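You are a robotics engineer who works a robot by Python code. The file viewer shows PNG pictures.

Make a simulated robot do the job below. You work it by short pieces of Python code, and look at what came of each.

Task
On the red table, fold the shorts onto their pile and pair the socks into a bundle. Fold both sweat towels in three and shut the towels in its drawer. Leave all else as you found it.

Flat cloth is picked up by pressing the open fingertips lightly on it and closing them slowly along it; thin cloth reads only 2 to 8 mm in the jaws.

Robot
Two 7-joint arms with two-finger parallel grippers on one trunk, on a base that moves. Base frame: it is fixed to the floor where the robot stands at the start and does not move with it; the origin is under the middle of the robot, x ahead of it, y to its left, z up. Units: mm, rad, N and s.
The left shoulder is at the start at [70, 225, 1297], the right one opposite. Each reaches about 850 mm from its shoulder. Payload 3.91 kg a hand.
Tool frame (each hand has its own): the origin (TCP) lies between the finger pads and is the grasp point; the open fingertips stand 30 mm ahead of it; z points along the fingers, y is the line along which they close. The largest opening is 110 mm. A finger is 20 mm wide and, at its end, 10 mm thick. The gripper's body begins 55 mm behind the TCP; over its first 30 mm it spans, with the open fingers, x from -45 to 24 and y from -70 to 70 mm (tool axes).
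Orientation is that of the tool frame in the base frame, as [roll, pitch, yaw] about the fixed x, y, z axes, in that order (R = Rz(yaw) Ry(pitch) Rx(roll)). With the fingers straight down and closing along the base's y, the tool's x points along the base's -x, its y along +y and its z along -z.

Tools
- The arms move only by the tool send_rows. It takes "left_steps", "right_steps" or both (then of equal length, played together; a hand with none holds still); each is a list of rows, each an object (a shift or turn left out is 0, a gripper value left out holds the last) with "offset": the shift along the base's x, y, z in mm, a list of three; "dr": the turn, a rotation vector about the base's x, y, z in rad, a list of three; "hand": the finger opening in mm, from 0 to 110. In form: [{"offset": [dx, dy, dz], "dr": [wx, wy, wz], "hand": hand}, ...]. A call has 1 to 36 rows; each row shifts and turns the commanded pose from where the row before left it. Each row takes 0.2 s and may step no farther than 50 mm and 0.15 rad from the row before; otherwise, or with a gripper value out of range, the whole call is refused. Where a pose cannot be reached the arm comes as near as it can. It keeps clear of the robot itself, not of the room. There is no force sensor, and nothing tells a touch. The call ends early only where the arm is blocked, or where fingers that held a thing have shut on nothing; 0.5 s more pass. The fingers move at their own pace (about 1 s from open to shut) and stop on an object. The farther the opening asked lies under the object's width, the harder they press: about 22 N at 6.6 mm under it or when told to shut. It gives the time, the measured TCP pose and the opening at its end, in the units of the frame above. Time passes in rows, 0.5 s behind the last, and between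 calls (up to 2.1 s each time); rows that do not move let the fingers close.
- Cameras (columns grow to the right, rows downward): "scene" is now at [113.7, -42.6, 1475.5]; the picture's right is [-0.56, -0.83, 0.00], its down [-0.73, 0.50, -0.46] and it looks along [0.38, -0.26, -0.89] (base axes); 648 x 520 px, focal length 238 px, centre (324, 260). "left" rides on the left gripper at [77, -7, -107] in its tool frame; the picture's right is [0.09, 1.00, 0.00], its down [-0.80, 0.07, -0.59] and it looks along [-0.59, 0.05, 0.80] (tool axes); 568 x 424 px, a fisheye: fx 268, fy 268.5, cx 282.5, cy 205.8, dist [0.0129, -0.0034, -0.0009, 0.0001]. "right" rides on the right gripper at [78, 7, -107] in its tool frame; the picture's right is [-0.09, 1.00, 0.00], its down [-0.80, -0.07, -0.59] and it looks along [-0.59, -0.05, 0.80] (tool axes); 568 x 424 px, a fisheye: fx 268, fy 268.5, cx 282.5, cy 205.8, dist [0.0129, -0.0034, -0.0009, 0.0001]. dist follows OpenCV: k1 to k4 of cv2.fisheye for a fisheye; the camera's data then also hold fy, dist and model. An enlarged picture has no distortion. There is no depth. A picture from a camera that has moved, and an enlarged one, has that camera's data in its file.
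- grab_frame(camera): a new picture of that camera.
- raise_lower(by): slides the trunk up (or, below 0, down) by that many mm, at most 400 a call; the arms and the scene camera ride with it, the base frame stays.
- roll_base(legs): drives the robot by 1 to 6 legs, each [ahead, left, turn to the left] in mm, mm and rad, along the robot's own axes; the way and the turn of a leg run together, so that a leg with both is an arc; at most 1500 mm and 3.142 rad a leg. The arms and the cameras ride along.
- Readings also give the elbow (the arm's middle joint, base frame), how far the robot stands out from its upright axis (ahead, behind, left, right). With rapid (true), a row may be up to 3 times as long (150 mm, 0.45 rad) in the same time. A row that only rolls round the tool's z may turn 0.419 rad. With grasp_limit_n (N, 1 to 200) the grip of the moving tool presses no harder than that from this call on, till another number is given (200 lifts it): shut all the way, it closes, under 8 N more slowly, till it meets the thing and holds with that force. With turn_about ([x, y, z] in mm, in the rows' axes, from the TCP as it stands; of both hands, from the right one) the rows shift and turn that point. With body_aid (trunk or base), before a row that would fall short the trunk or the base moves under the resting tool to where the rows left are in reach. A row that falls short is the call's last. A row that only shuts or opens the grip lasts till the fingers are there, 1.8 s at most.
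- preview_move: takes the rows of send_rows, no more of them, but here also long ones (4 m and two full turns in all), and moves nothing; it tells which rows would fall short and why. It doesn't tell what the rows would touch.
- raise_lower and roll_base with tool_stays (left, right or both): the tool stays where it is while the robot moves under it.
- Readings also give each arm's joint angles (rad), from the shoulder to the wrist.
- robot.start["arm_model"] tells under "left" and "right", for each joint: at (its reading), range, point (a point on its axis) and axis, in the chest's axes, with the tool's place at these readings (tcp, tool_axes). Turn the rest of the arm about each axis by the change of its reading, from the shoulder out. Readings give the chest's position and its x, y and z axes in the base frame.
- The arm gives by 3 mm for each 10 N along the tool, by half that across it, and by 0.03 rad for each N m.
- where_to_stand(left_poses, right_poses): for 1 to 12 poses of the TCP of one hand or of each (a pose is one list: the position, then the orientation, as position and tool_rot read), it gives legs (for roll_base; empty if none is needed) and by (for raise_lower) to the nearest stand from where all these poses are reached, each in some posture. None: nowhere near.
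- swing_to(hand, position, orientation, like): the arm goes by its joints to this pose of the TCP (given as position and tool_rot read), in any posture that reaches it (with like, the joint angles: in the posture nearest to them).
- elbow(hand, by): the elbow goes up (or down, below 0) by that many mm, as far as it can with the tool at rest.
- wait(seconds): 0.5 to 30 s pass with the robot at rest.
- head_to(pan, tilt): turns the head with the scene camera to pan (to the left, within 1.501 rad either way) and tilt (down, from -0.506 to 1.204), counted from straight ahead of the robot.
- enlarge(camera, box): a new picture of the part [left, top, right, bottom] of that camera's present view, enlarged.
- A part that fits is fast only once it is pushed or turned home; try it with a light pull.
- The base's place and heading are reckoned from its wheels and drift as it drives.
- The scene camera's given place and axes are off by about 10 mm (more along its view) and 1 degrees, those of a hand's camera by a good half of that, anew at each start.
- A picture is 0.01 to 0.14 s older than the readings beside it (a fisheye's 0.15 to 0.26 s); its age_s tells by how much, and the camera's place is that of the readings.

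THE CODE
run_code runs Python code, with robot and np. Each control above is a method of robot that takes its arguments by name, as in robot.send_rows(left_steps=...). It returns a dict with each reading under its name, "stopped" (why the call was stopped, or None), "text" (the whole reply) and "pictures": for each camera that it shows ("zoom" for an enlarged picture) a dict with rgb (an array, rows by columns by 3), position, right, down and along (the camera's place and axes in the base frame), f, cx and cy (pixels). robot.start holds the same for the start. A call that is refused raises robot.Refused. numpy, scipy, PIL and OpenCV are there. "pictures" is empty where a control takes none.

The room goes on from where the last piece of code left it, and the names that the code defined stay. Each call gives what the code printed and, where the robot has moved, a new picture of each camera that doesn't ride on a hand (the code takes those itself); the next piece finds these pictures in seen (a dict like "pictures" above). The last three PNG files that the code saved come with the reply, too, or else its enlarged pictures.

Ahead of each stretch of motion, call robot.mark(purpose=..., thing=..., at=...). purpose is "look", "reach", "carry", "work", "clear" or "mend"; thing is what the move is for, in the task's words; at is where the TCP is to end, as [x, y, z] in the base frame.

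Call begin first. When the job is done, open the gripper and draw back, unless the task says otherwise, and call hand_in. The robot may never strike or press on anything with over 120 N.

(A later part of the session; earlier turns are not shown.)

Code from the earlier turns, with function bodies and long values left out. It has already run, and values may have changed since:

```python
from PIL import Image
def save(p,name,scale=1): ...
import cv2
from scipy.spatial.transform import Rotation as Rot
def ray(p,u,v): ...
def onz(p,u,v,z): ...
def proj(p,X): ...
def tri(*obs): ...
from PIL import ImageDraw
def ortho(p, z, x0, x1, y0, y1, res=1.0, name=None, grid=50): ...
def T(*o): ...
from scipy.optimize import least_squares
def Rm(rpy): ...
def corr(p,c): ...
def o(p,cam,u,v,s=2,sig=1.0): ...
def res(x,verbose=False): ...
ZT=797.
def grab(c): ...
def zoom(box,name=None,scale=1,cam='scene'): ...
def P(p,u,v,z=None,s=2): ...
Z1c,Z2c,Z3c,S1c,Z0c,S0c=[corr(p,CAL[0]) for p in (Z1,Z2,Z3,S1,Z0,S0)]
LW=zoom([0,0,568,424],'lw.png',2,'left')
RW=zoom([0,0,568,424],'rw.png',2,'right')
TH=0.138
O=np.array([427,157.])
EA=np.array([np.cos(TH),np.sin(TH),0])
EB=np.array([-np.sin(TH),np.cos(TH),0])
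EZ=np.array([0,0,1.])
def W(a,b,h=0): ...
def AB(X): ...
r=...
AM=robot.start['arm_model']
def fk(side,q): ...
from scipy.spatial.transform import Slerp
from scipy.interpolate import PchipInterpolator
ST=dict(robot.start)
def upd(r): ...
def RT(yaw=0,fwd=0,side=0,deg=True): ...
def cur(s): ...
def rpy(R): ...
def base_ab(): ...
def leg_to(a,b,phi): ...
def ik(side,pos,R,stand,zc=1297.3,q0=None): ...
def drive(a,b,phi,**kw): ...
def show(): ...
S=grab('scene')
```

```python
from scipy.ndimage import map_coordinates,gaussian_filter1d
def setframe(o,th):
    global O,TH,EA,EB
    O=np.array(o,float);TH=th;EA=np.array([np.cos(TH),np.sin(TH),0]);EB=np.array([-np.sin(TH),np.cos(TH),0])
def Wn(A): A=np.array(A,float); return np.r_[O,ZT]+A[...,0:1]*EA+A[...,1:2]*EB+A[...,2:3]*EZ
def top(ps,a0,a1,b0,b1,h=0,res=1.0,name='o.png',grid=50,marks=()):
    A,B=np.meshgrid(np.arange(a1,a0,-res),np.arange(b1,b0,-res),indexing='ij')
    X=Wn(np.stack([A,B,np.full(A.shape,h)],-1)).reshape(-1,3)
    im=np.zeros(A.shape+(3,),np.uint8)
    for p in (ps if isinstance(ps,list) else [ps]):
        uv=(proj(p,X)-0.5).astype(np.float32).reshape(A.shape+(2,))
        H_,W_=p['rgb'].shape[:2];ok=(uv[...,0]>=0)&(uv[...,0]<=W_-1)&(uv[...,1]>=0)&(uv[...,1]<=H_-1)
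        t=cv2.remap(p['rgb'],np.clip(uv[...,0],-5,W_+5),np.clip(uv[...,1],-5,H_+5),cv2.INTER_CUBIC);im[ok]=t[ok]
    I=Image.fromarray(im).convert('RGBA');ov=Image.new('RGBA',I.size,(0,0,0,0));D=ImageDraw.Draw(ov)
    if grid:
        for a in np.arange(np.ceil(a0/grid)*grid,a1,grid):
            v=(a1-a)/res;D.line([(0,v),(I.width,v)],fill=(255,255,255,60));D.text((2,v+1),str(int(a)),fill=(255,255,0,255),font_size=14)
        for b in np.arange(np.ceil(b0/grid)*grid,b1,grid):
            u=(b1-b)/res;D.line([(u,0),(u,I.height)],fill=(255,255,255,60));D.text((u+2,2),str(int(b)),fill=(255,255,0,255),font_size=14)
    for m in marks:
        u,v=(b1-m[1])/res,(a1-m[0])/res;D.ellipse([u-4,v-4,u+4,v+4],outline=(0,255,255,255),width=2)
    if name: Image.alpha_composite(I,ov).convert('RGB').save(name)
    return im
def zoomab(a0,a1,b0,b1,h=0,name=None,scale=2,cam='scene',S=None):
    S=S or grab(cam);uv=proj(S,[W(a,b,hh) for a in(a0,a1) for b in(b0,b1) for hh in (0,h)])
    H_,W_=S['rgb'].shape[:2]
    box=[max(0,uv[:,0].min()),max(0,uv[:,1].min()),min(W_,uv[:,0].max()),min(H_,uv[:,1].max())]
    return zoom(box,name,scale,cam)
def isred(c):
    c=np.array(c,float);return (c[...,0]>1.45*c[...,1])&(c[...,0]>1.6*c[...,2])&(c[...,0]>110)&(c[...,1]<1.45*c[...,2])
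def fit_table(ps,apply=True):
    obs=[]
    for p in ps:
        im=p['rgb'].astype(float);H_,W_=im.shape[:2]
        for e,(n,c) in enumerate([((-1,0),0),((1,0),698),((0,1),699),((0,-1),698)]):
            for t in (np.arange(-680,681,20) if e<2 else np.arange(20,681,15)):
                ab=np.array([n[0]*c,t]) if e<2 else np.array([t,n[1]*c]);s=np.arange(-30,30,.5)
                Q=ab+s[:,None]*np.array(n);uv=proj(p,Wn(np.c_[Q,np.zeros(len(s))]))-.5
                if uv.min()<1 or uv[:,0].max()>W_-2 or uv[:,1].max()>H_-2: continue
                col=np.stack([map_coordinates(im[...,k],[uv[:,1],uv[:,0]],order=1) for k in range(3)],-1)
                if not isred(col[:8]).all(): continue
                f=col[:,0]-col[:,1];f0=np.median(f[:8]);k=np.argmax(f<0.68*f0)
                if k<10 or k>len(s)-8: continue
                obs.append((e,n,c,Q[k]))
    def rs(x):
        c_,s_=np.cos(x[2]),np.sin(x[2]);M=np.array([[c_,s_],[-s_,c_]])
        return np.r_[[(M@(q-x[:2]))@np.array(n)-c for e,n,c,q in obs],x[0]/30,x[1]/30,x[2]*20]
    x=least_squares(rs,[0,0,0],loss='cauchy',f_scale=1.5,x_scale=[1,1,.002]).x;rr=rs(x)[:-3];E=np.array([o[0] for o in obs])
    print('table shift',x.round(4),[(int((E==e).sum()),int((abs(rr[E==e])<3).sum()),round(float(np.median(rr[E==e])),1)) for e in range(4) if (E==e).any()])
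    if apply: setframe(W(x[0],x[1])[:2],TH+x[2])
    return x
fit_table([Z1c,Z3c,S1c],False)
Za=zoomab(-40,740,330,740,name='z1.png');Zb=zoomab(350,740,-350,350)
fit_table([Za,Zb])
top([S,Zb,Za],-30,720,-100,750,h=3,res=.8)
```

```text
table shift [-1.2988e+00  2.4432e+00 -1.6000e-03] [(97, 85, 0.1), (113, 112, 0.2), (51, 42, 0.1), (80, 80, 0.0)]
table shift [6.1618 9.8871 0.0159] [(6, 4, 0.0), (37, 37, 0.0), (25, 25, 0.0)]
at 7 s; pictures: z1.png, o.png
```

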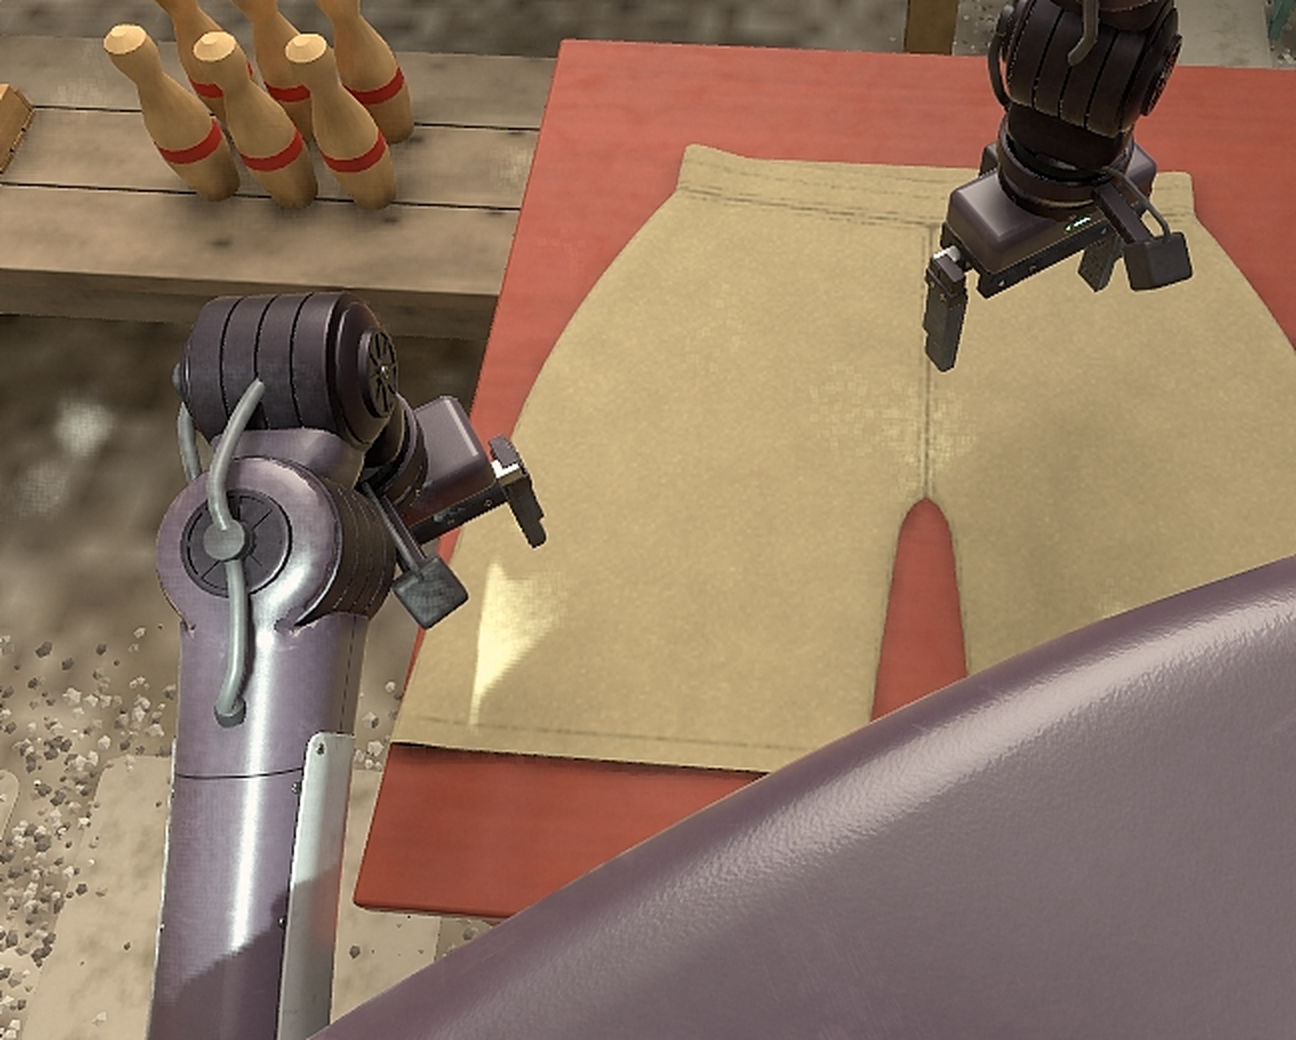

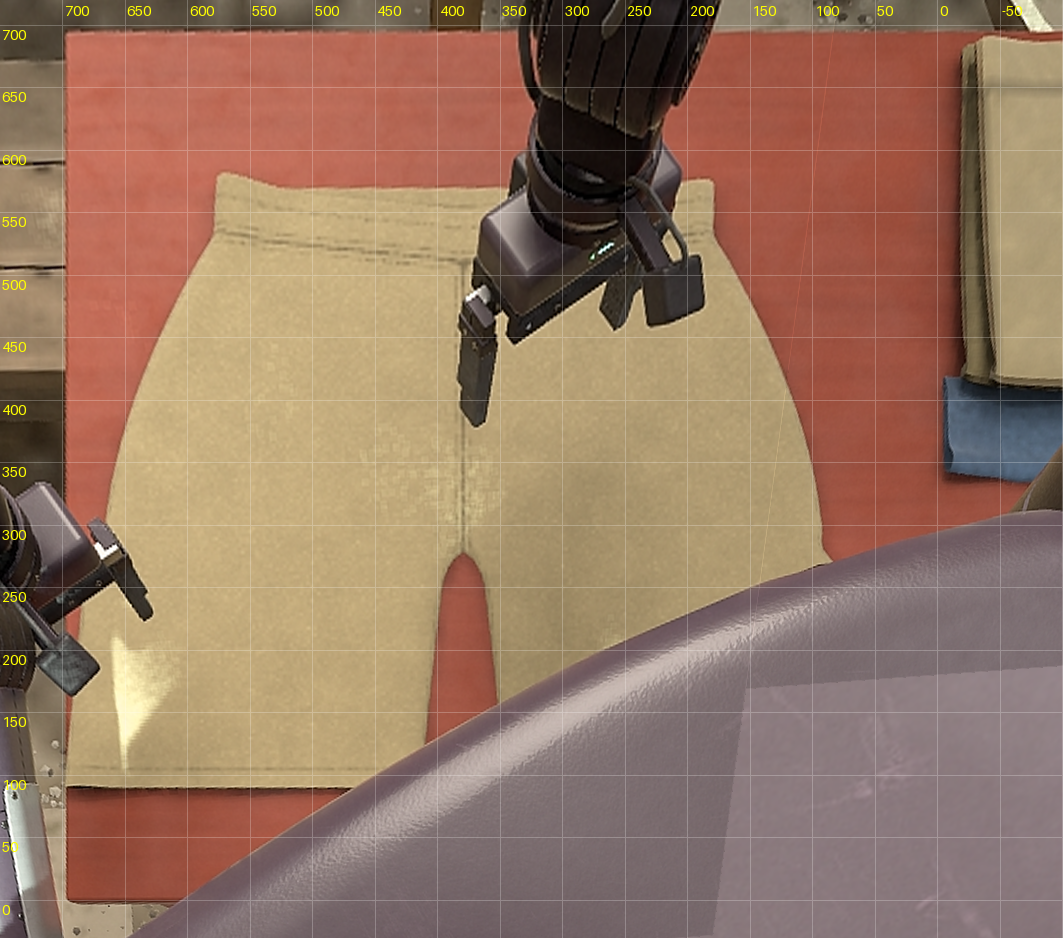

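```python
CMD={s:cur(s) for s in('left','right')};GR={'left':110.,'right':110.}
def K(a,b,h,R,g=None):
    "key pose: middle of the fingertips at table a,b,h"
    return (W(a,b,h)-30*R[:,2],R,g)
def tip(s):
    p,R=cur(s);return AB(p+30*R[:,2])
def dense(s,keys,N=400,ts=None):
    p0,R0=cur(s);Ps=[p0]+[k[0] for k in keys];Rs=[R0]+[k[1] for k in keys];G=[GR[s]]
    for k in keys: G.append(G[-1] if k[2] is None else k[2])
    t=np.linspace(0,1,len(Ps)) if ts is None else np.r_[0,ts]
    tt=np.linspace(0,1,N)
    return PchipInterpolator(t,np.array(Ps))(tt),Slerp(t,Rot.from_matrix(Rs))(tt),np.interp(tt,t,G)
def plan(left=None,right=None,v=40,w=0.12,gv=40,n=None,ease=True):
    ks={s:k for s,k in(('left',left),('right',right)) if k}
    m=len(next(iter(ks.values())));same=all(len(k)==m for k in ks.values());ts={}
    def segl(s,k):
        p0,R0=cur(s);Ps=[p0]+[x[0] for x in k];Rs=[R0]+[x[1] for x in k]
        return np.array([max(np.linalg.norm(Ps[i+1]-Ps[i])/v,Rot.from_matrix(Rs[i+1]@Rs[i].T).magnitude()/w,.3) for i in range(len(k))])
    if same:
        L=np.max([segl(s,k) for s,k in ks.items()],0)
        for s in ks: ts[s]=np.cumsum(L)/L.sum()
    else:
        for s,k in ks.items(): L=segl(s,k);ts[s]=np.cumsum(L)/L.sum()
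    for s in ts: ts[s][-1]=1
    D={s:dense(s,k,ts=ts[s]) for s,k in ks.items()}
    c=np.max([np.max([np.linalg.norm(np.diff(P_,axis=0),axis=1)/v,(R_[1:]*R_[:-1].inv()).magnitude()/w,abs(np.diff(G_))/gv],0) for P_,R_,G_ in D.values()],0)+1e-6
    C=np.r_[0,np.cumsum(c)];n=n or int(np.ceil(C[-1]+(1 if ease and C[-1]>2 else 0)));n=max(n,1)
    wts=np.ones(n)
    if ease and n>=3: wts[0]=.6;wts[-1]=.45
    idx=np.interp(np.r_[0,np.cumsum(wts)]/wts.sum()*C[-1],C,np.arange(len(C)))
    rows={}
    for s,(P_,R_,G_) in D.items():
        ii=np.arange(len(C));Pn=np.stack([np.interp(idx,ii,P_[:,j]) for j in range(3)],-1);Rn=Slerp(ii,R_)(np.clip(idx,0,ii[-1]));Gn=np.interp(idx,ii,G_)
        rows[s+'_steps']=[{'offset':(Pn[i+1]-Pn[i]).round(2).tolist(),'dr':(Rn[i+1]*Rn[i].inv()).as_rotvec().round(5).tolist(),**({'hand':round(float(Gn[i+1]),1)} if abs(Gn[i+1]-Gn[i])>1e-3 else {})} for i in range(n)]
    return rows
def prev(rows):
    r=robot.preview_move(**rows);print(len(next(iter(rows.values()))),'rows;',r['text'][:900]);return r
def send(rows,**kw):
    n=len(next(iter(rows.values())))
    for i in range(0,n,36):
        part={k:v[i:i+36] for k,v in rows.items()}
        r=upd(robot.send_rows(**part,**kw))
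        for k,v in part.items():
            for row in v:
                if 'hand' in row: GR[k[:-6]]=row['hand']
        if r['stopped']: print('STOPPED',r['stopped']);break
    return r
def go(left=None,right=None,kw={},**k): return send(plan(left,right,**k),**kw)
def mark(purpose,thing,key): robot.mark(purpose=purpose,thing=thing,at=[float(x) for x in np.round(key[0] if isinstance(key,tuple) else key,1)])
RL=RT(0);RR_=RT(0,27)
kl=K(130,656,22,RL,62);kr=K(548,540,26,RR_,62)
rows=plan([kl],[kr]);prev(rows)
```

```text
8 rows; left hand would fall short: row 3, 4, 5, 6, 7, 8 (row 3: the arm would meet the robot's body; short by 8.0 mm and 0.07 rad; another posture of the arm reaches the last pose; with body_aid the robot looks for a place from which the rows are in reach)
at 7 s; pictures: scene
```

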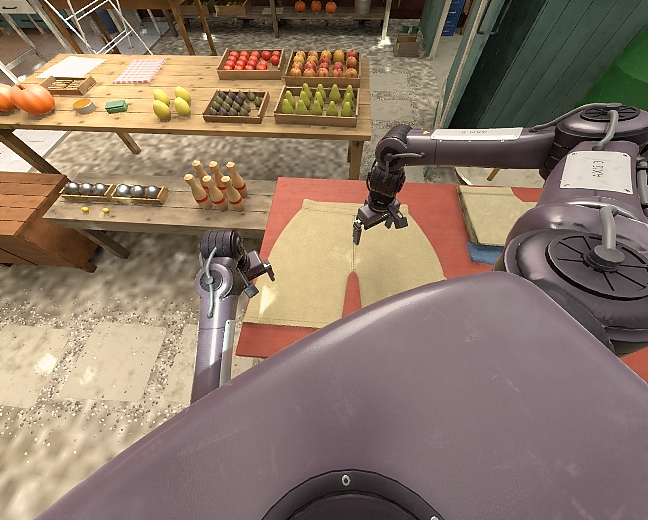

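```python
def chest_T():
    return np.array(ST['chest position'],float),np.array(ST['chest axes'],float).T
def stand_T(stand,zc=None):
    if stand is None: return chest_T()
    a,b,phi=stand[:3];Rb=Rot.from_euler('z',TH+np.radians(phi)).as_matrix();ob=W(a,b)+Rb@[3,2,0];ob[2]=stand[3] if len(stand)>3 else ST['chest position'][2]
    return ob,Rb
def family(side,key,stand=None,q2s=(-.2,0,.2,.4,.6,.8,1.,1.2,1.4,1.6),verbose=True):
    ob,Rb=stand_T(stand);p=Rb.T@(key[0]-ob);Rl=Rb.T@key[1];rg=np.array(AM[side]['range']);out=[]
    for q2 in q2s:
        best=None
        for q1,q3,q6 in[(.3,-.6,-1.5),(1.2,-1.6,-.3),(.8,-1.2,-1.2)]:
          for q7 in (-1.5,1.5):
            q0=np.array([q1,q2,q3,1.3,-.6,q6,q7])
            def f(q):
                pp,R_,pts,_=fk(side,q);return np.r_[pp-p,200*Rot.from_matrix(R_@Rl.T).as_rotvec(),100*(q[1]-q2)]
            s=least_squares(f,q0,bounds=(rg[:,0]+.01,rg[:,1]-.01),max_nfev=40)
            if best is None or s.cost<best.cost: best=s
            if best.cost<.05: break
          if best.cost<.05: break
        pts=fk(side,best.x)[2];out.append((best.cost,best.x))
        if verbose and best.cost<2: print(best.x.round(2),'elb',pts[3].round(),'wr',pts[5].round())
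    return out
print('now');f0=family('left',cur('left'))
print('pinch');f1=family('left',K(130,656,2,RL))
print('end');f2=family('left',K(130,125,15,RT(0,0,35)),(-185,-30,35))
print('end2');f2=family('left',K(130,125,15,RT(0,0,35)),(-200,-120,30))
print('r');f2=family('right',K(548,230,15,RT(0,27,35)),(-200,-120,30))
```

```text
now
[ 0.14 -0.2  -0.32  1.65 -0.49 -1.89  0.81] elb [ 125.  161. -287.] wr [ 440.   23. -205.]
[ 0.25 -0.   -0.68  1.65  0.52 -1.89  0.17] elb [ 155.  214. -287.] wr [ 440.   23. -205.]
[ 1.57  0.2  -2.02  1.55 -1.12  0.01  2.93] elb [363. 270.  -7.] wr [ 440.   23. -205.]
pinch
[ 0.09 -0.2  -0.17  1.51 -1.24 -1.76  0.81] elb [ 111.  164. -290.] wr [ 402.   37. -277.]
[ 0.02 -0.   -0.55  1.66  0.11 -1.69 -0.18] elb [  91.  217. -299.] wr [ 402.   37. -277.]
[ 1.46  0.2  -2.14  1.57 -0.98 -0.11  2.33] elb [360. 271. -43.] wr [ 402.   37. -277.]
end
end2
[ 0.29  0.   -0.83  1.4  -1.07 -1.99  1.33] elb [ 166.  212. -283.] wr [ 342.  -64. -305.]
[ 0.5   0.2  -1.37  1.53  0.25 -1.89  0.44] elb [ 213.  267. -259.] wr [ 342.  -64. -305.]
r
at 7 s; pictures: none, as the robot has not moved
```

```python
def pv(tag,**k):
    try:
        rows=plan(**k);r=robot.preview_move(**rows);print(tag,len(next(iter(rows.values()))),'|',r['text'][:330].replace('\n',' '))
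    except robot.Refused as e: print(tag,'refused',e)
pv('keepyaw',left=[K(130,656,22,RT(35))])
pv('down then yaw',left=[K(130,656,22,RT(35)),K(130,656,22,RT(0))])
pv('yaw only',left=[K(164,670,74,RT(0))])
pv('yaw +90',left=[K(130,656,22,RT(90))])
def rel(key,stand):
    "same pose relative to the robot as key would be from stand"
    ob,Rb=stand_T(stand);oc,Rc=chest_T()
    return (oc+Rc@Rb.T@(key[0]-ob),Rc@Rb.T@key[1],key[2])
def swivel(side,key,stand=None,angs=range(-10,131,14)):
    ob,Rb=stand_T(stand);p=Rb.T@(key[0]-ob);Rl=Rb.T@key[1];rg=np.array(AM[side]['range']);sg=1 if side=='left' else -1
    sh=fk(side,np.zeros(7))[2][1];w=p-190*Rl[:,2];u=(w-sh)/np.linalg.norm(w-sh);dn=-EZ-(-EZ@u)*u;dn/=np.linalg.norm(dn);ou=np.cross(u,dn)*sg
    if ou[1]*sg<0 and u[0]>0: ou=-ou
    print(side,'wrist',w.round(),'dist',round(np.linalg.norm(w-sh)))
    for an in angs:
        t=np.cos(np.radians(an))*dn+np.sin(np.radians(an))*ou;nrm=np.cross(u,t);best=None
        for q7 in(0,2,-2):
            q0=np.array([.2+an/100,.3,-.4-an/80,1.3,-.5,-1.6+an/80,q7])
            def f(q):
                pp,R_,pts,_=fk(side,q);e=pts[3]-sh;return np.r_[pp-p,200*Rot.from_matrix(R_@Rl.T).as_rotvec(),30*np.arctan2(e@nrm,e@t)]
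            s=least_squares(f,q0,bounds=(rg[:,0]+.01,rg[:,1]-.01),max_nfev=40)
            if best is None or s.cost<best.cost: best=s
            if best.cost<.05: break
        if best.cost<1: print('  ',an,best.x.round(2),'elb',fk(side,best.x)[2][3].round())
swivel('left',K(130,656,2,RL),angs=range(-10,171,20))
swivel('left',K(130,125,15,RT(0,0,30)),(-170,-130,40,1250),angs=range(-10,171,20))
swivel('right',K(540,230,15,RT(0,30,30)),(-170,-130,40,1250),angs=range(-10,171,20))
for z in (1340,1370,1400): print(onz(S0c,500,252,z).round(),onz(S1c,135,345,z).round(),onz(S1c,340,385,z).round(),onz(S0c,300,328,z).round())
```

```text
keepyaw 2 | every row is in reach
down then yaw 8 | left hand would fall short: row 6, 7, 8 (row 6: the arm would meet the robot's body; short by 0.0 mm and 0.105 rad; another posture of the arm reaches the last pose; with body_aid the robot looks for a place from which the rows are in reach)
yaw only 7 | left hand would fall short: row 2, 3, 4, 5, 6 (row 2: the arm would meet the robot's body; short by 0.0 mm and 0.052 rad; another posture of the arm reaches the last pose; with body_aid the robot looks for a place from which the rows are in reach)
yaw +90 9 | every row is in reach
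left wrist [ 402.   37. -277.] dist 476
   -10 [ 0.09 -0.21 -0.16  1.5  -1.28 -1.77  0.84] elb [ 113.  162. -290.]
   10 [ 0.22  0.03 -0.87  1.5   1.28 -1.77 -1.04] elb [ 146.  221. -290.]
   90 [ 1.09  0.33 -1.64  1.5  -1.31 -0.43  2.08] elb [ 324.  305. -134.]
   110 [ 1.35  0.26 -1.99  1.55 -1.09 -0.2   2.24] elb [352. 286. -72.]
   130 [ 1.58  0.11 -2.31  1.6  -0.83 -0.01  2.44] elb [366. 246. -11.]
   150 [ 1.73 -0.07 -2.56  1.63 -0.57  0.11  2.63] elb [363. 196.  33.]
left wrist [ 320.  -84. -247.] dist 472
   30 [ 0.41  0.15 -1.19  1.68 -0.11 -1.93  0.51] elb [ 193.  253. -271.]
   50 [ 0.67  0.15 -1.6   1.62  0.8  -2.   -0.05] elb [ 253.  252. -234.]
   130 [ 1.54 -0.33 -2.19  1.48 -1.44 -0.19  2.74] elb [344. 116. -19.]
right wrist [ 627. -185. -273.] dist 626
   -10 [ 0.69 -0.11  0.06  0.78  0.13 -0.74  0.69] elb [ 271. -190. -216.]
   10 [ 0.69  0.03 -0.19  0.79 -0.05 -0.75  1.07] elb [ 273. -227. -217.]
   30 [ 0.75  0.15 -0.46  0.77 -0.22 -0.71  1.45] elb [ 282. -260. -204.]
   50 [ 0.85  0.25 -0.75  0.75 -0.35 -0.63  1.81] elb [ 296. -285. -182.]
   70 [ 0.97  0.31 -1.07  0.73 -0.44 -0.52  2.14] elb [ 312. -298. -154.]
   90 [ 1.11  0.33 -1.42  0.72 -0.48 -0.39  2.46] elb [ 328. -301. -124.]
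   110 [ 1.25  0.31 -1.79  0.72 -0.47 -0.26  2.79] elb [ 342. -295.  -94.]
   150 [ 1.48  0.14 -2.56  0.76 -0.29 -0.03 -2.81] elb [ 361. -255.  -43.]
[ 112. -179. 1340.] [ 113.  165. 1340.] [ 139.   30. 1340.] [ 145.  -32. 1340.]
[ 111. -149. 1370.] [ 114.  139. 1370.] [ 135.   30. 1370.] [ 138.  -32. 1370.]
[ 111. -119. 1400.] [ 115.  114. 1400.] [ 131.   29. 1400.] [ 131.  -31. 1400.]
at 7 s; pictures: scene
```

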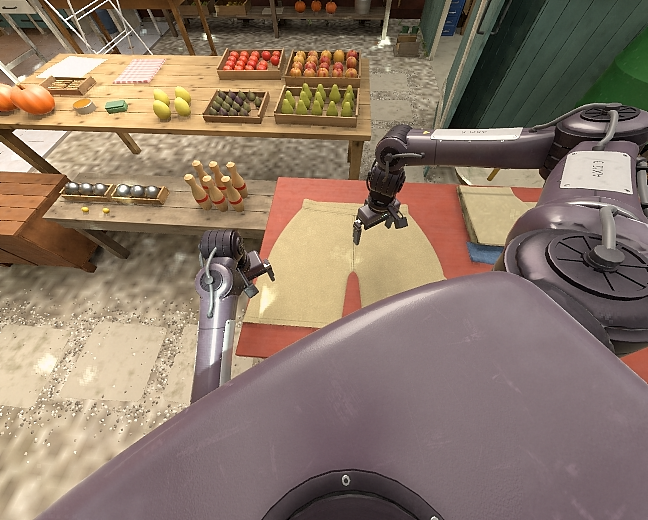

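```python
print(base_ab())
for fw in (20,28):
  for st in [(-180,-60,35),(-170,-110,38)]:
    pv(f'L {fw} {st}',left=[K(130,656,22,RT(0,fw)),K(130,656,2,RT(0,fw)),K(130,590,120,RT(0,fw,10)),rel(K(130,190,110,RT(0,fw,25)),st),rel(K(130,125,15,RT(0,fw,35)),st)],v=48,w=.14)
for st in [(-180,-60,35),(-170,-110,38),(-170,-30,35)]:
    pv(f'R {st}',right=[K(545,540,26,RT(0,28)),K(545,540,4,RT(0,28)),K(545,490,90,RT(0,28,10)),rel(K(545,290,90,RT(0,28,25)),st),rel(K(545,235,15,RT(0,28,35)),st)],v=48,w=.14)
```

```text
(array([-177.7,  393.6]), np.float64(35.2))
L 20 (-180, -60, 35) 14 | every row is in reach
L 20 (-170, -110, 38) 15 | every row is in reach
L 28 (-180, -60, 35) 15 | every row is in reach
L 28 (-170, -110, 38) 15 | every row is in reach
R (-180, -60, 35) 18 | every row is in reach
R (-170, -110, 38) 19 | every row is in reach
R (-170, -30, 35) 18 | every row is in reach
at 7 s; pictures: scene
```

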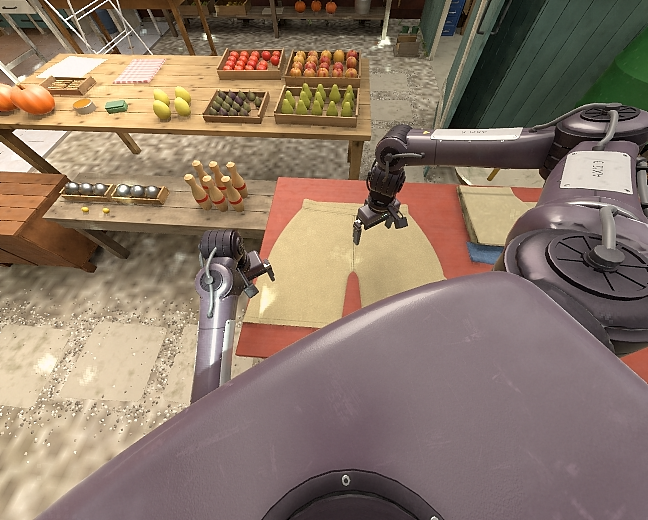

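```python
RL=RT(0,18);RR_=RT(0,25)
kl=K(138,656,24,RL,62);kr=K(555,540,26,RR_,62)
rows=plan([kl],[kr]);prev(rows)
mark('reach','shorts',kl);send(rows);show();print(tip('left'),tip('right'))
HL=zoom([140,60,430,260],'hl.png',1.5,'left');HR=zoom([140,60,430,260],'hr.png',1.5,'right')
Za=zoomab(60,620,480,730,60,name='z1.png')
```

```text
8 rows; every row is in reach
left [128.2 656.5  53.6] z [ 0.31  0.   -0.95] y [-0.  1.  0.] grip 61.9 q [-0.17  0.07 -0.43  1.9  -0.26 -1.4   0.09] elb [-287.9  608.7  202. ]
right [542.  540.7  52.5] z [ 0.42 -0.   -0.91] y [-0.  1. -0.] grip 62.3 q [ 1.24  0.43 -1.69  0.77 -0.92 -0.38  2.48] elb [283.8 314.6 409. ]
base (array([-177.7,  393.6]), np.float64(35.2)) chest z 1297.8 t 9.6
[137.4 656.6  25. ] [554.8 540.6  25.3]
at 10 s; pictures: scene, hl.png, hr.png, z1.png
```

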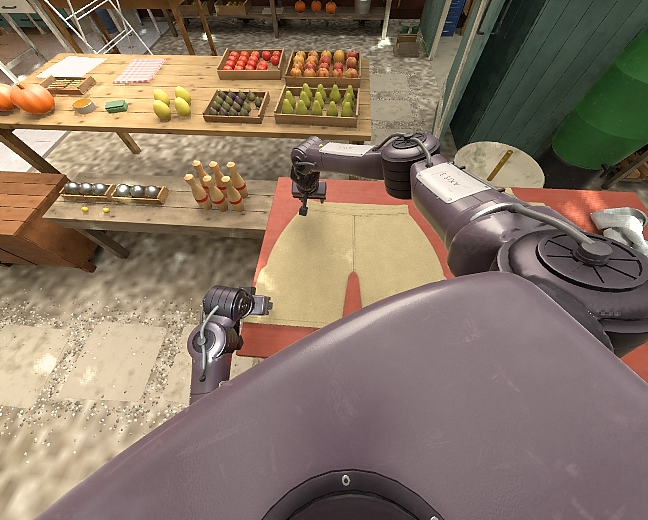

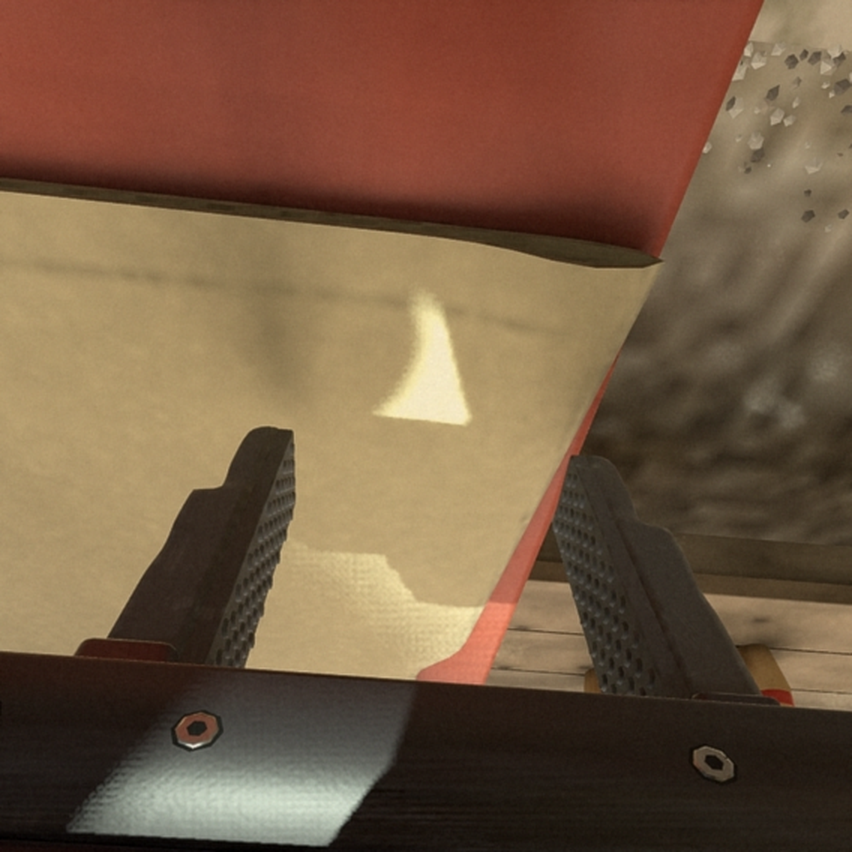

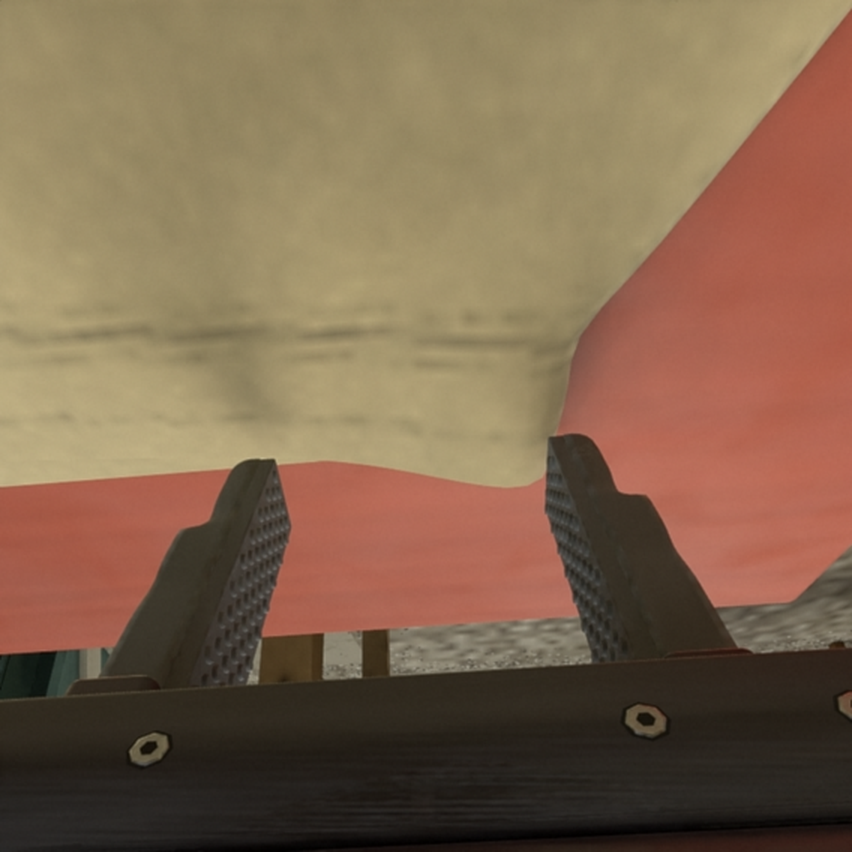

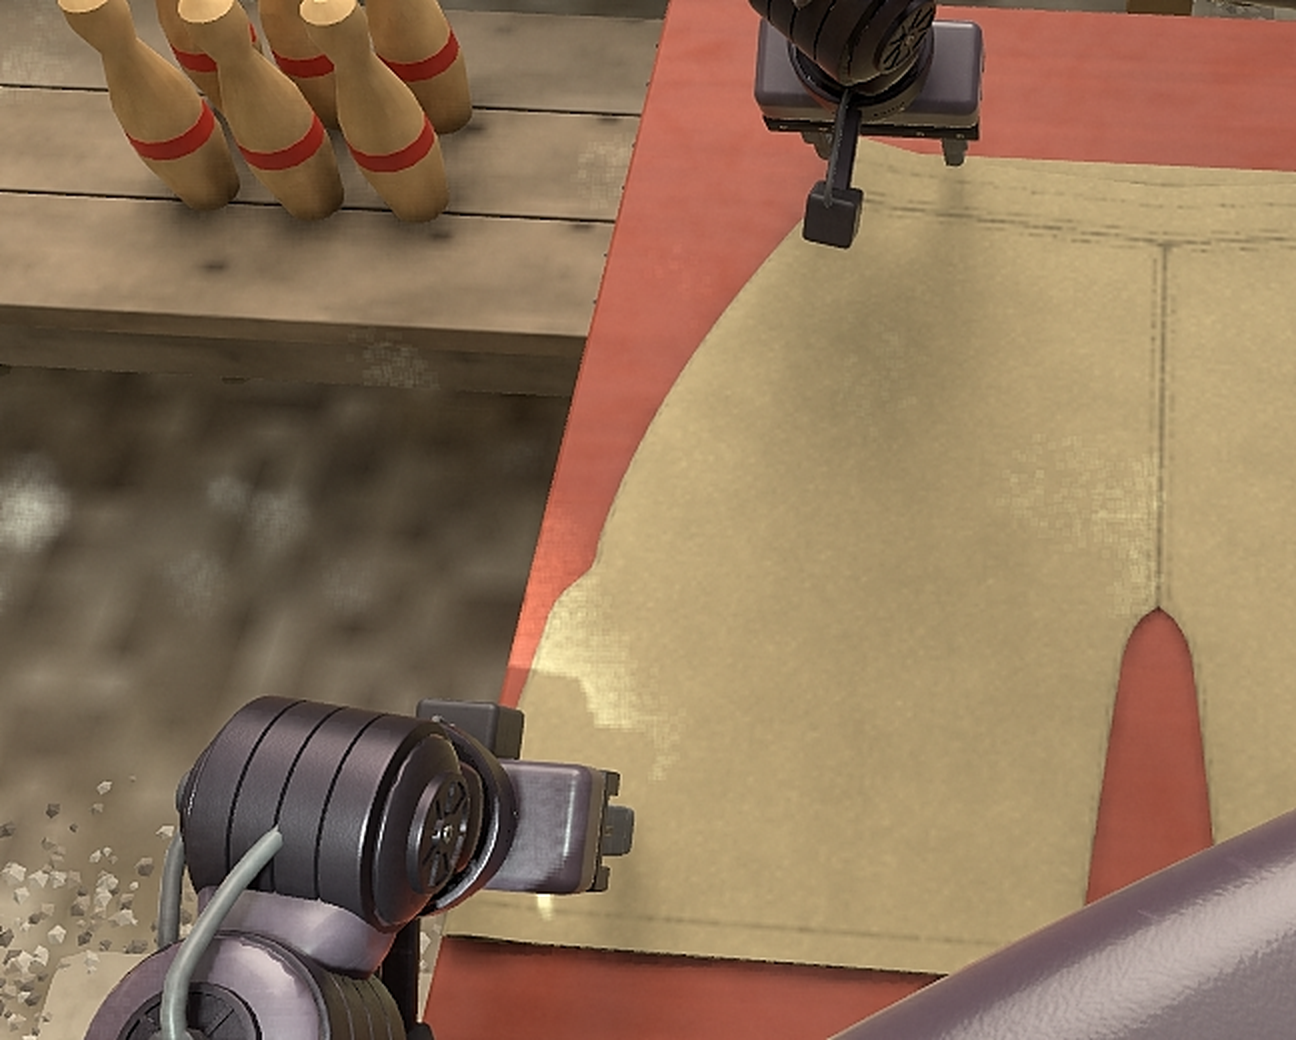

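```python
def T3(*o):
    X,e=tri(*[(p,u/s,v/s) for p,u,v,s in o]);return AB(X),e
print('hem corner',T3((HL,664,261,1.5),(Za,442,937,2)))
print('band corner',T3((HR,579,337,1.5),(Za,818,203,2)))
for h in (0,5,10):
    print(h,[AB(P(HL,u,v,ZT+h,1.5)) for u,v in[(664,261),(560,470),(485,605),(100,186),(100,196),(762,0),(700,150)]])
    print(h,[AB(P(HR,u,v,ZT+h,1.5)) for u,v in[(579,337),(560,420),(515,487),(330,461),(793,602),(0,653)]])
```

```text
hem corner (array([ 87.7, 694.5,  12.1]), [0.5, 0.5])
band corner (array([537.8, 582.8,  -4.6]), [2.6, 2.6])
0 [array([ 93.9, 699.9,   0. ]), array([155.8, 695.3,   0. ]), array([230. , 686.8,   0. ]), array([ 90.7, 588. ,   0. ]), array([ 92.7, 587.4,   0. ]), array([ 53.2, 698.4,   0. ]), array([ 73.7, 698.1,   0. ])]
0 [array([536.8, 580.9,   0. ]), array([564.8, 579.9,   0. ]), array([594.1, 569.6,   0. ]), array([574.4, 515.4,   0. ]), array([697.1, 698.6,   0. ]), array([696.8, 334.1,   0. ])]
5 [array([ 91.4, 697.9,   5. ]), array([150.7, 693.5,   5. ]), array([222.1, 685.2,   5. ]), array([ 88.3, 590.3,   5. ]), array([ 90.1, 589.7,   5. ]), array([ 52.2, 696.4,   5. ]), array([ 71.9, 696.2,   5. ])]
5 [array([532.3, 579.4,   5. ]), array([559. , 578.5,   5. ]), array([587.1, 568.7,   5. ]), array([568.3, 516.8,   5. ]), array([685.6, 692.1,   5. ]), array([685.3, 343.4,   5. ])]
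10 [array([ 88.9, 695.9,  10. ]), array([145.8, 691.6,  10. ]), array([214.2, 683.7,  10. ]), array([ 85.9, 592.7,  10. ]), array([ 87.6, 592.1,  10. ]), array([ 51.3, 694.4,  10. ]), array([ 70.2, 694.2,  10. ])]
10 [array([527.7, 578. ,  10. ]), array([553.2, 577.1,  10. ]), array([580. , 567.7,  10. ]), array([562.1, 518.2,  10. ]), array([674.1, 685.4,  10. ]), array([673.8, 352.6,  10. ])]
at 10 s; pictures: none, as the robot has not moved
```

```python
kl=K(138,656,4,RL);kr=K(555,541,5,RR_)
mark('reach','shorts',kl);go([kl],[kr],n=3);print(tip('left'),tip('right'),ST['text'][:60])
HL=zoom([160,80,410,250],'hl.png',1.2,'left');HR=zoom([160,80,410,250],'hr.png',1.2,'right')
```

```text
[137.5 656.2   8. ] [555.2 541.    9.7] clock: 10.5
left_position: [457.6, 835.8, 833.4]
left_tool_r
at 11 s; pictures: scene, hl.png, hr.png
```

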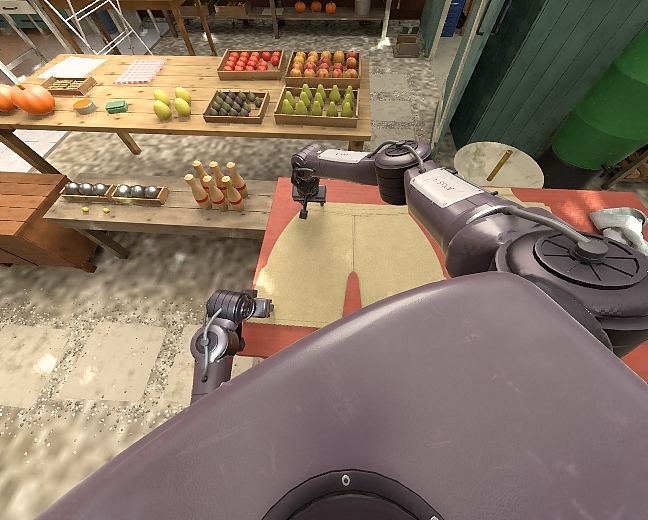

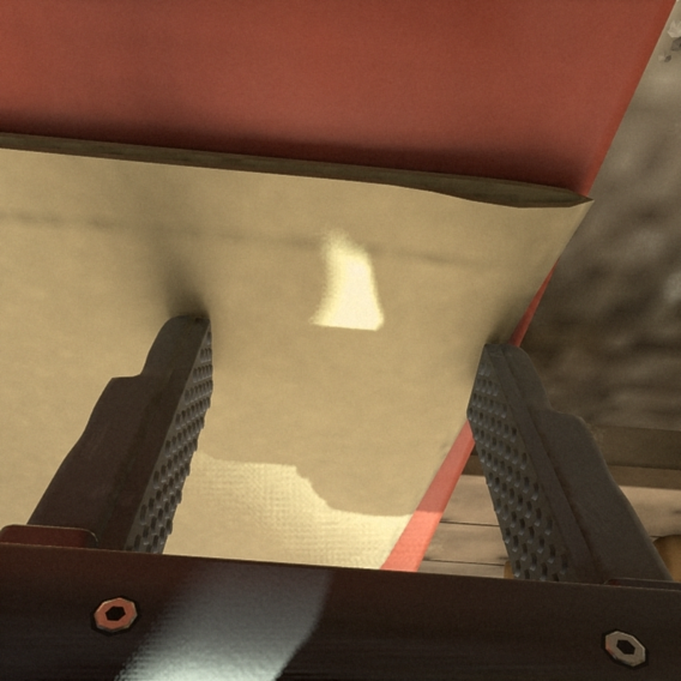

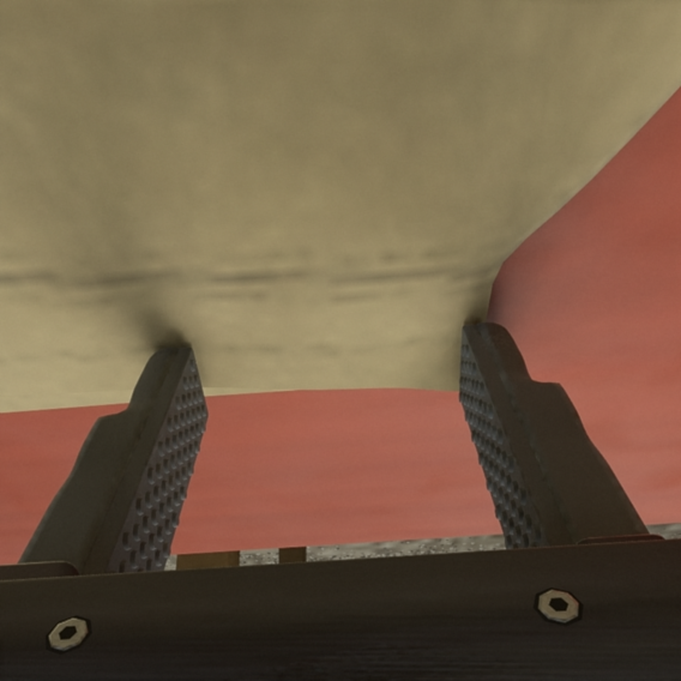

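```python
def closing(sides,gs,shift,dz=0):
    "shift: per side a unit vector (base) in which the TCP goes by half of the closing"
    rows={}
    for s in sides:
        g0=GR[s];L=[];pend=0
        for g in gs:
            off=np.array(shift[s])*pend+EZ*dz/len(gs);L.append({'offset':off.round(2).tolist(),'hand':float(g)});pend=(g0-max(g,8))/2;g0=max(g,8)
        L.append({'offset':(np.array(shift[s])*pend).round(2).tolist()});rows[s+'_steps']=L
    return rows
mark('work','shorts',K(138,630,6,RL))
send(closing(['left','right'],[55,48,41,34],{'left':-EB,'right':-EB}));print(tip('left'),tip('right'),ST['left_grip_width'],ST['right_grip_width'])
HL=zoom([160,80,410,250],'hl.png',1.2,'left');HR=zoom([160,80,410,250],'hr.png',1.2,'right')
```

```text
[137.9 644.1   8. ] [554.8 529.6   9.8] 33.1 34.2
at 13 s; pictures: scene, hl.png, hr.png
```

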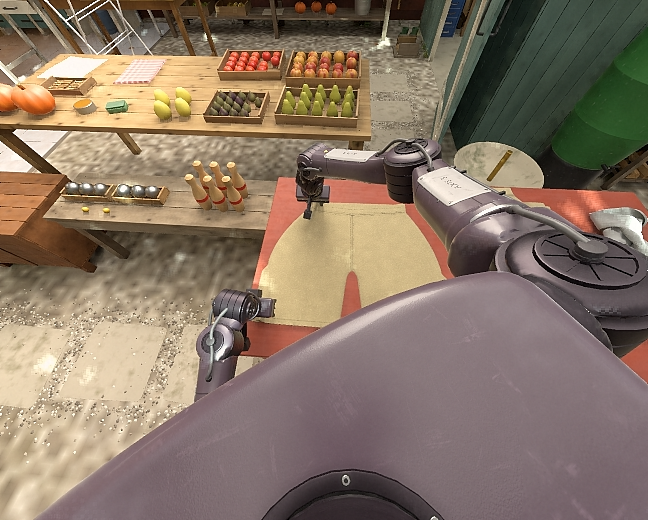

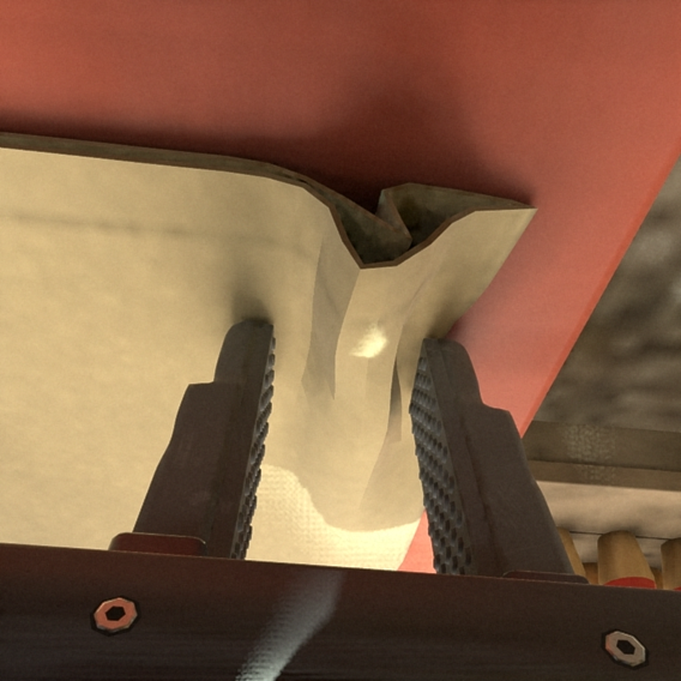

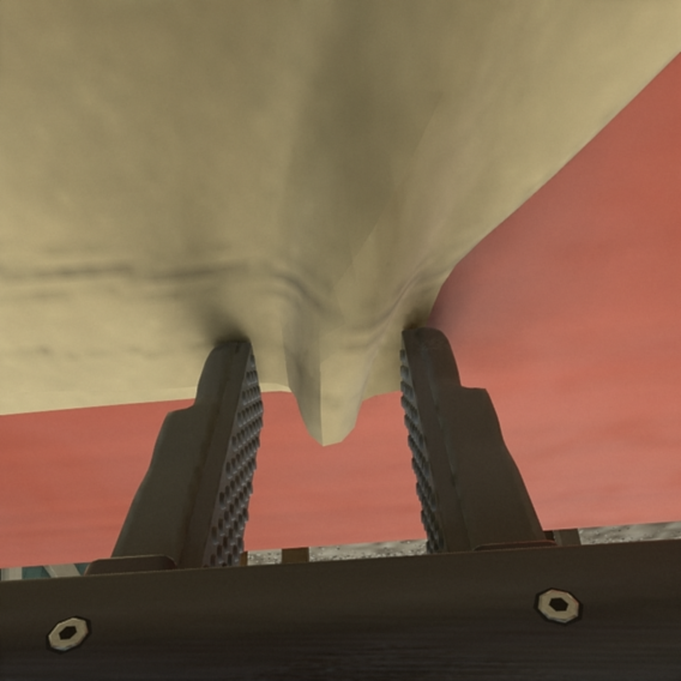

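```python
send(closing(['left','right'],[27,20,14,0],{'left':-EB,'right':-EB}));print(tip('left'),tip('right'),ST['left_grip_width'],ST['right_grip_width'],ST['clock'])
HL=zoom([160,80,410,250],'hl.png',1.2,'left');HR=zoom([160,80,410,250],'hr.png',1.2,'right')
```

```text
[138.5 631.    8.1] [554.2 517.7  10. ] 11.0 8.7 15.1
at 15 s; pictures: scene, hl.png, hr.png
```

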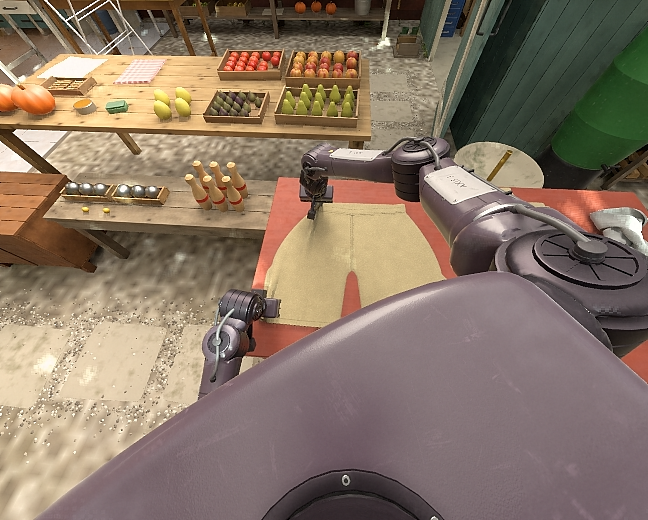

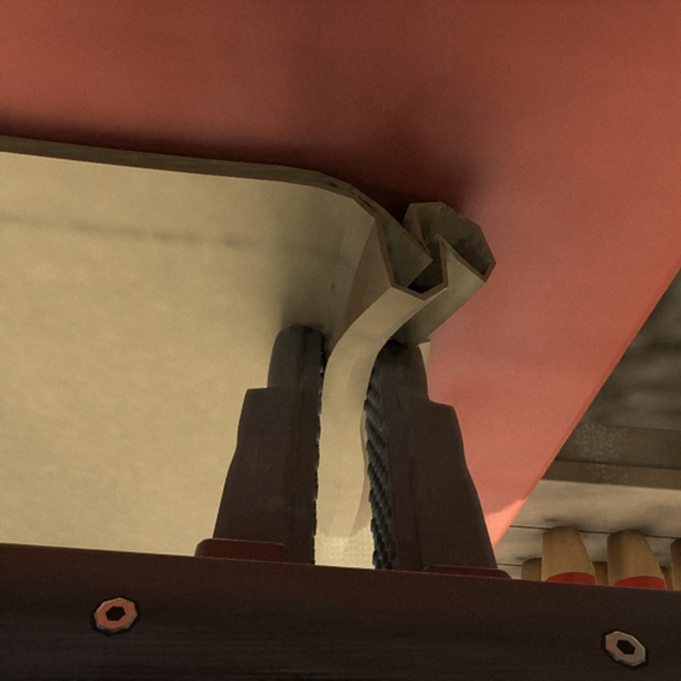

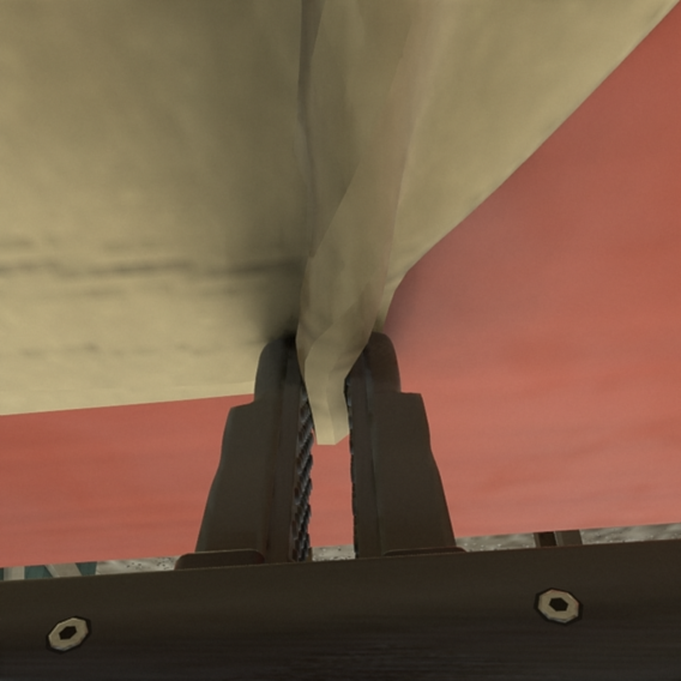

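```python
L1=K(140,565,145,RT(0,30,12));R1=K(553,478,80,RT(0,28,12))
for st in [(-185,-20,35),(-190,-40,35),(-178,10,35)]:
  for fw,sd in [(18,30),(12,25)]:
    pv(f'{st} {fw} {sd}',left=[K(139,615,60,RT(0,22,4)),L1,rel(K(138,138,22,RT(0,fw,sd)),st)],right=[K(554,508,40,RT(0,25,4)),R1,rel(K(554,252,22,RT(0,25,30)),st)],v=48,w=.14)
```

```text
(-185, -20, 35) 18 30 9 | every row is in reach
(-185, -20, 35) 12 25 9 | every row is in reach
(-190, -40, 35) 18 30 10 | every row is in reach
(-190, -40, 35) 12 25 10 | every row is in reach
(-178, 10, 35) 18 30 9 | every row is in reach
(-178, 10, 35) 12 25 9 | every row is in reach
at 15 s; pictures: scene
```

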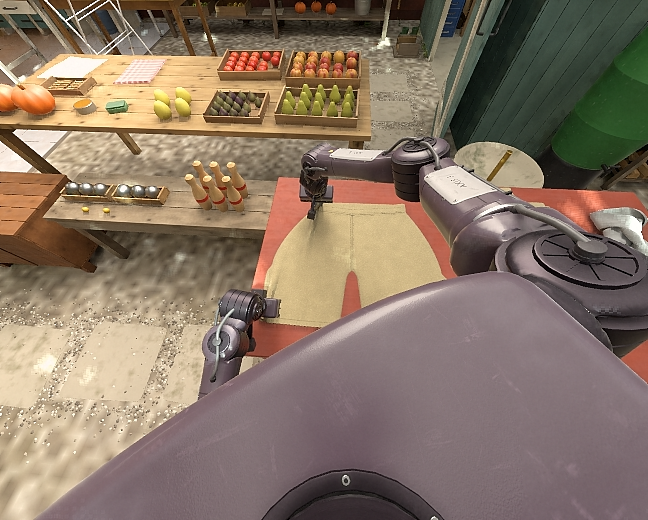

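```python
mark('work','shorts',L1)
go([K(139,618,60,RT(0,22,4)),L1],[K(554,506,40,RT(0,25,4)),R1],v=25)
print(tip('left'),tip('right'),ST['left_grip_width'],ST['right_grip_width'])
Za=zoomab(60,620,300,730,120,name='z1.png')
HL=zoom([60,0,510,300],'hl.png',1.2,'left');HR=zoom([60,0,510,300],'hr.png',1.2,'right')
```

```text
[138.4 562.7 140. ] [552.  473.3  76.4] 10.6 8.7
at 18 s; pictures: scene, z1.png, hl.png, hr.png
```

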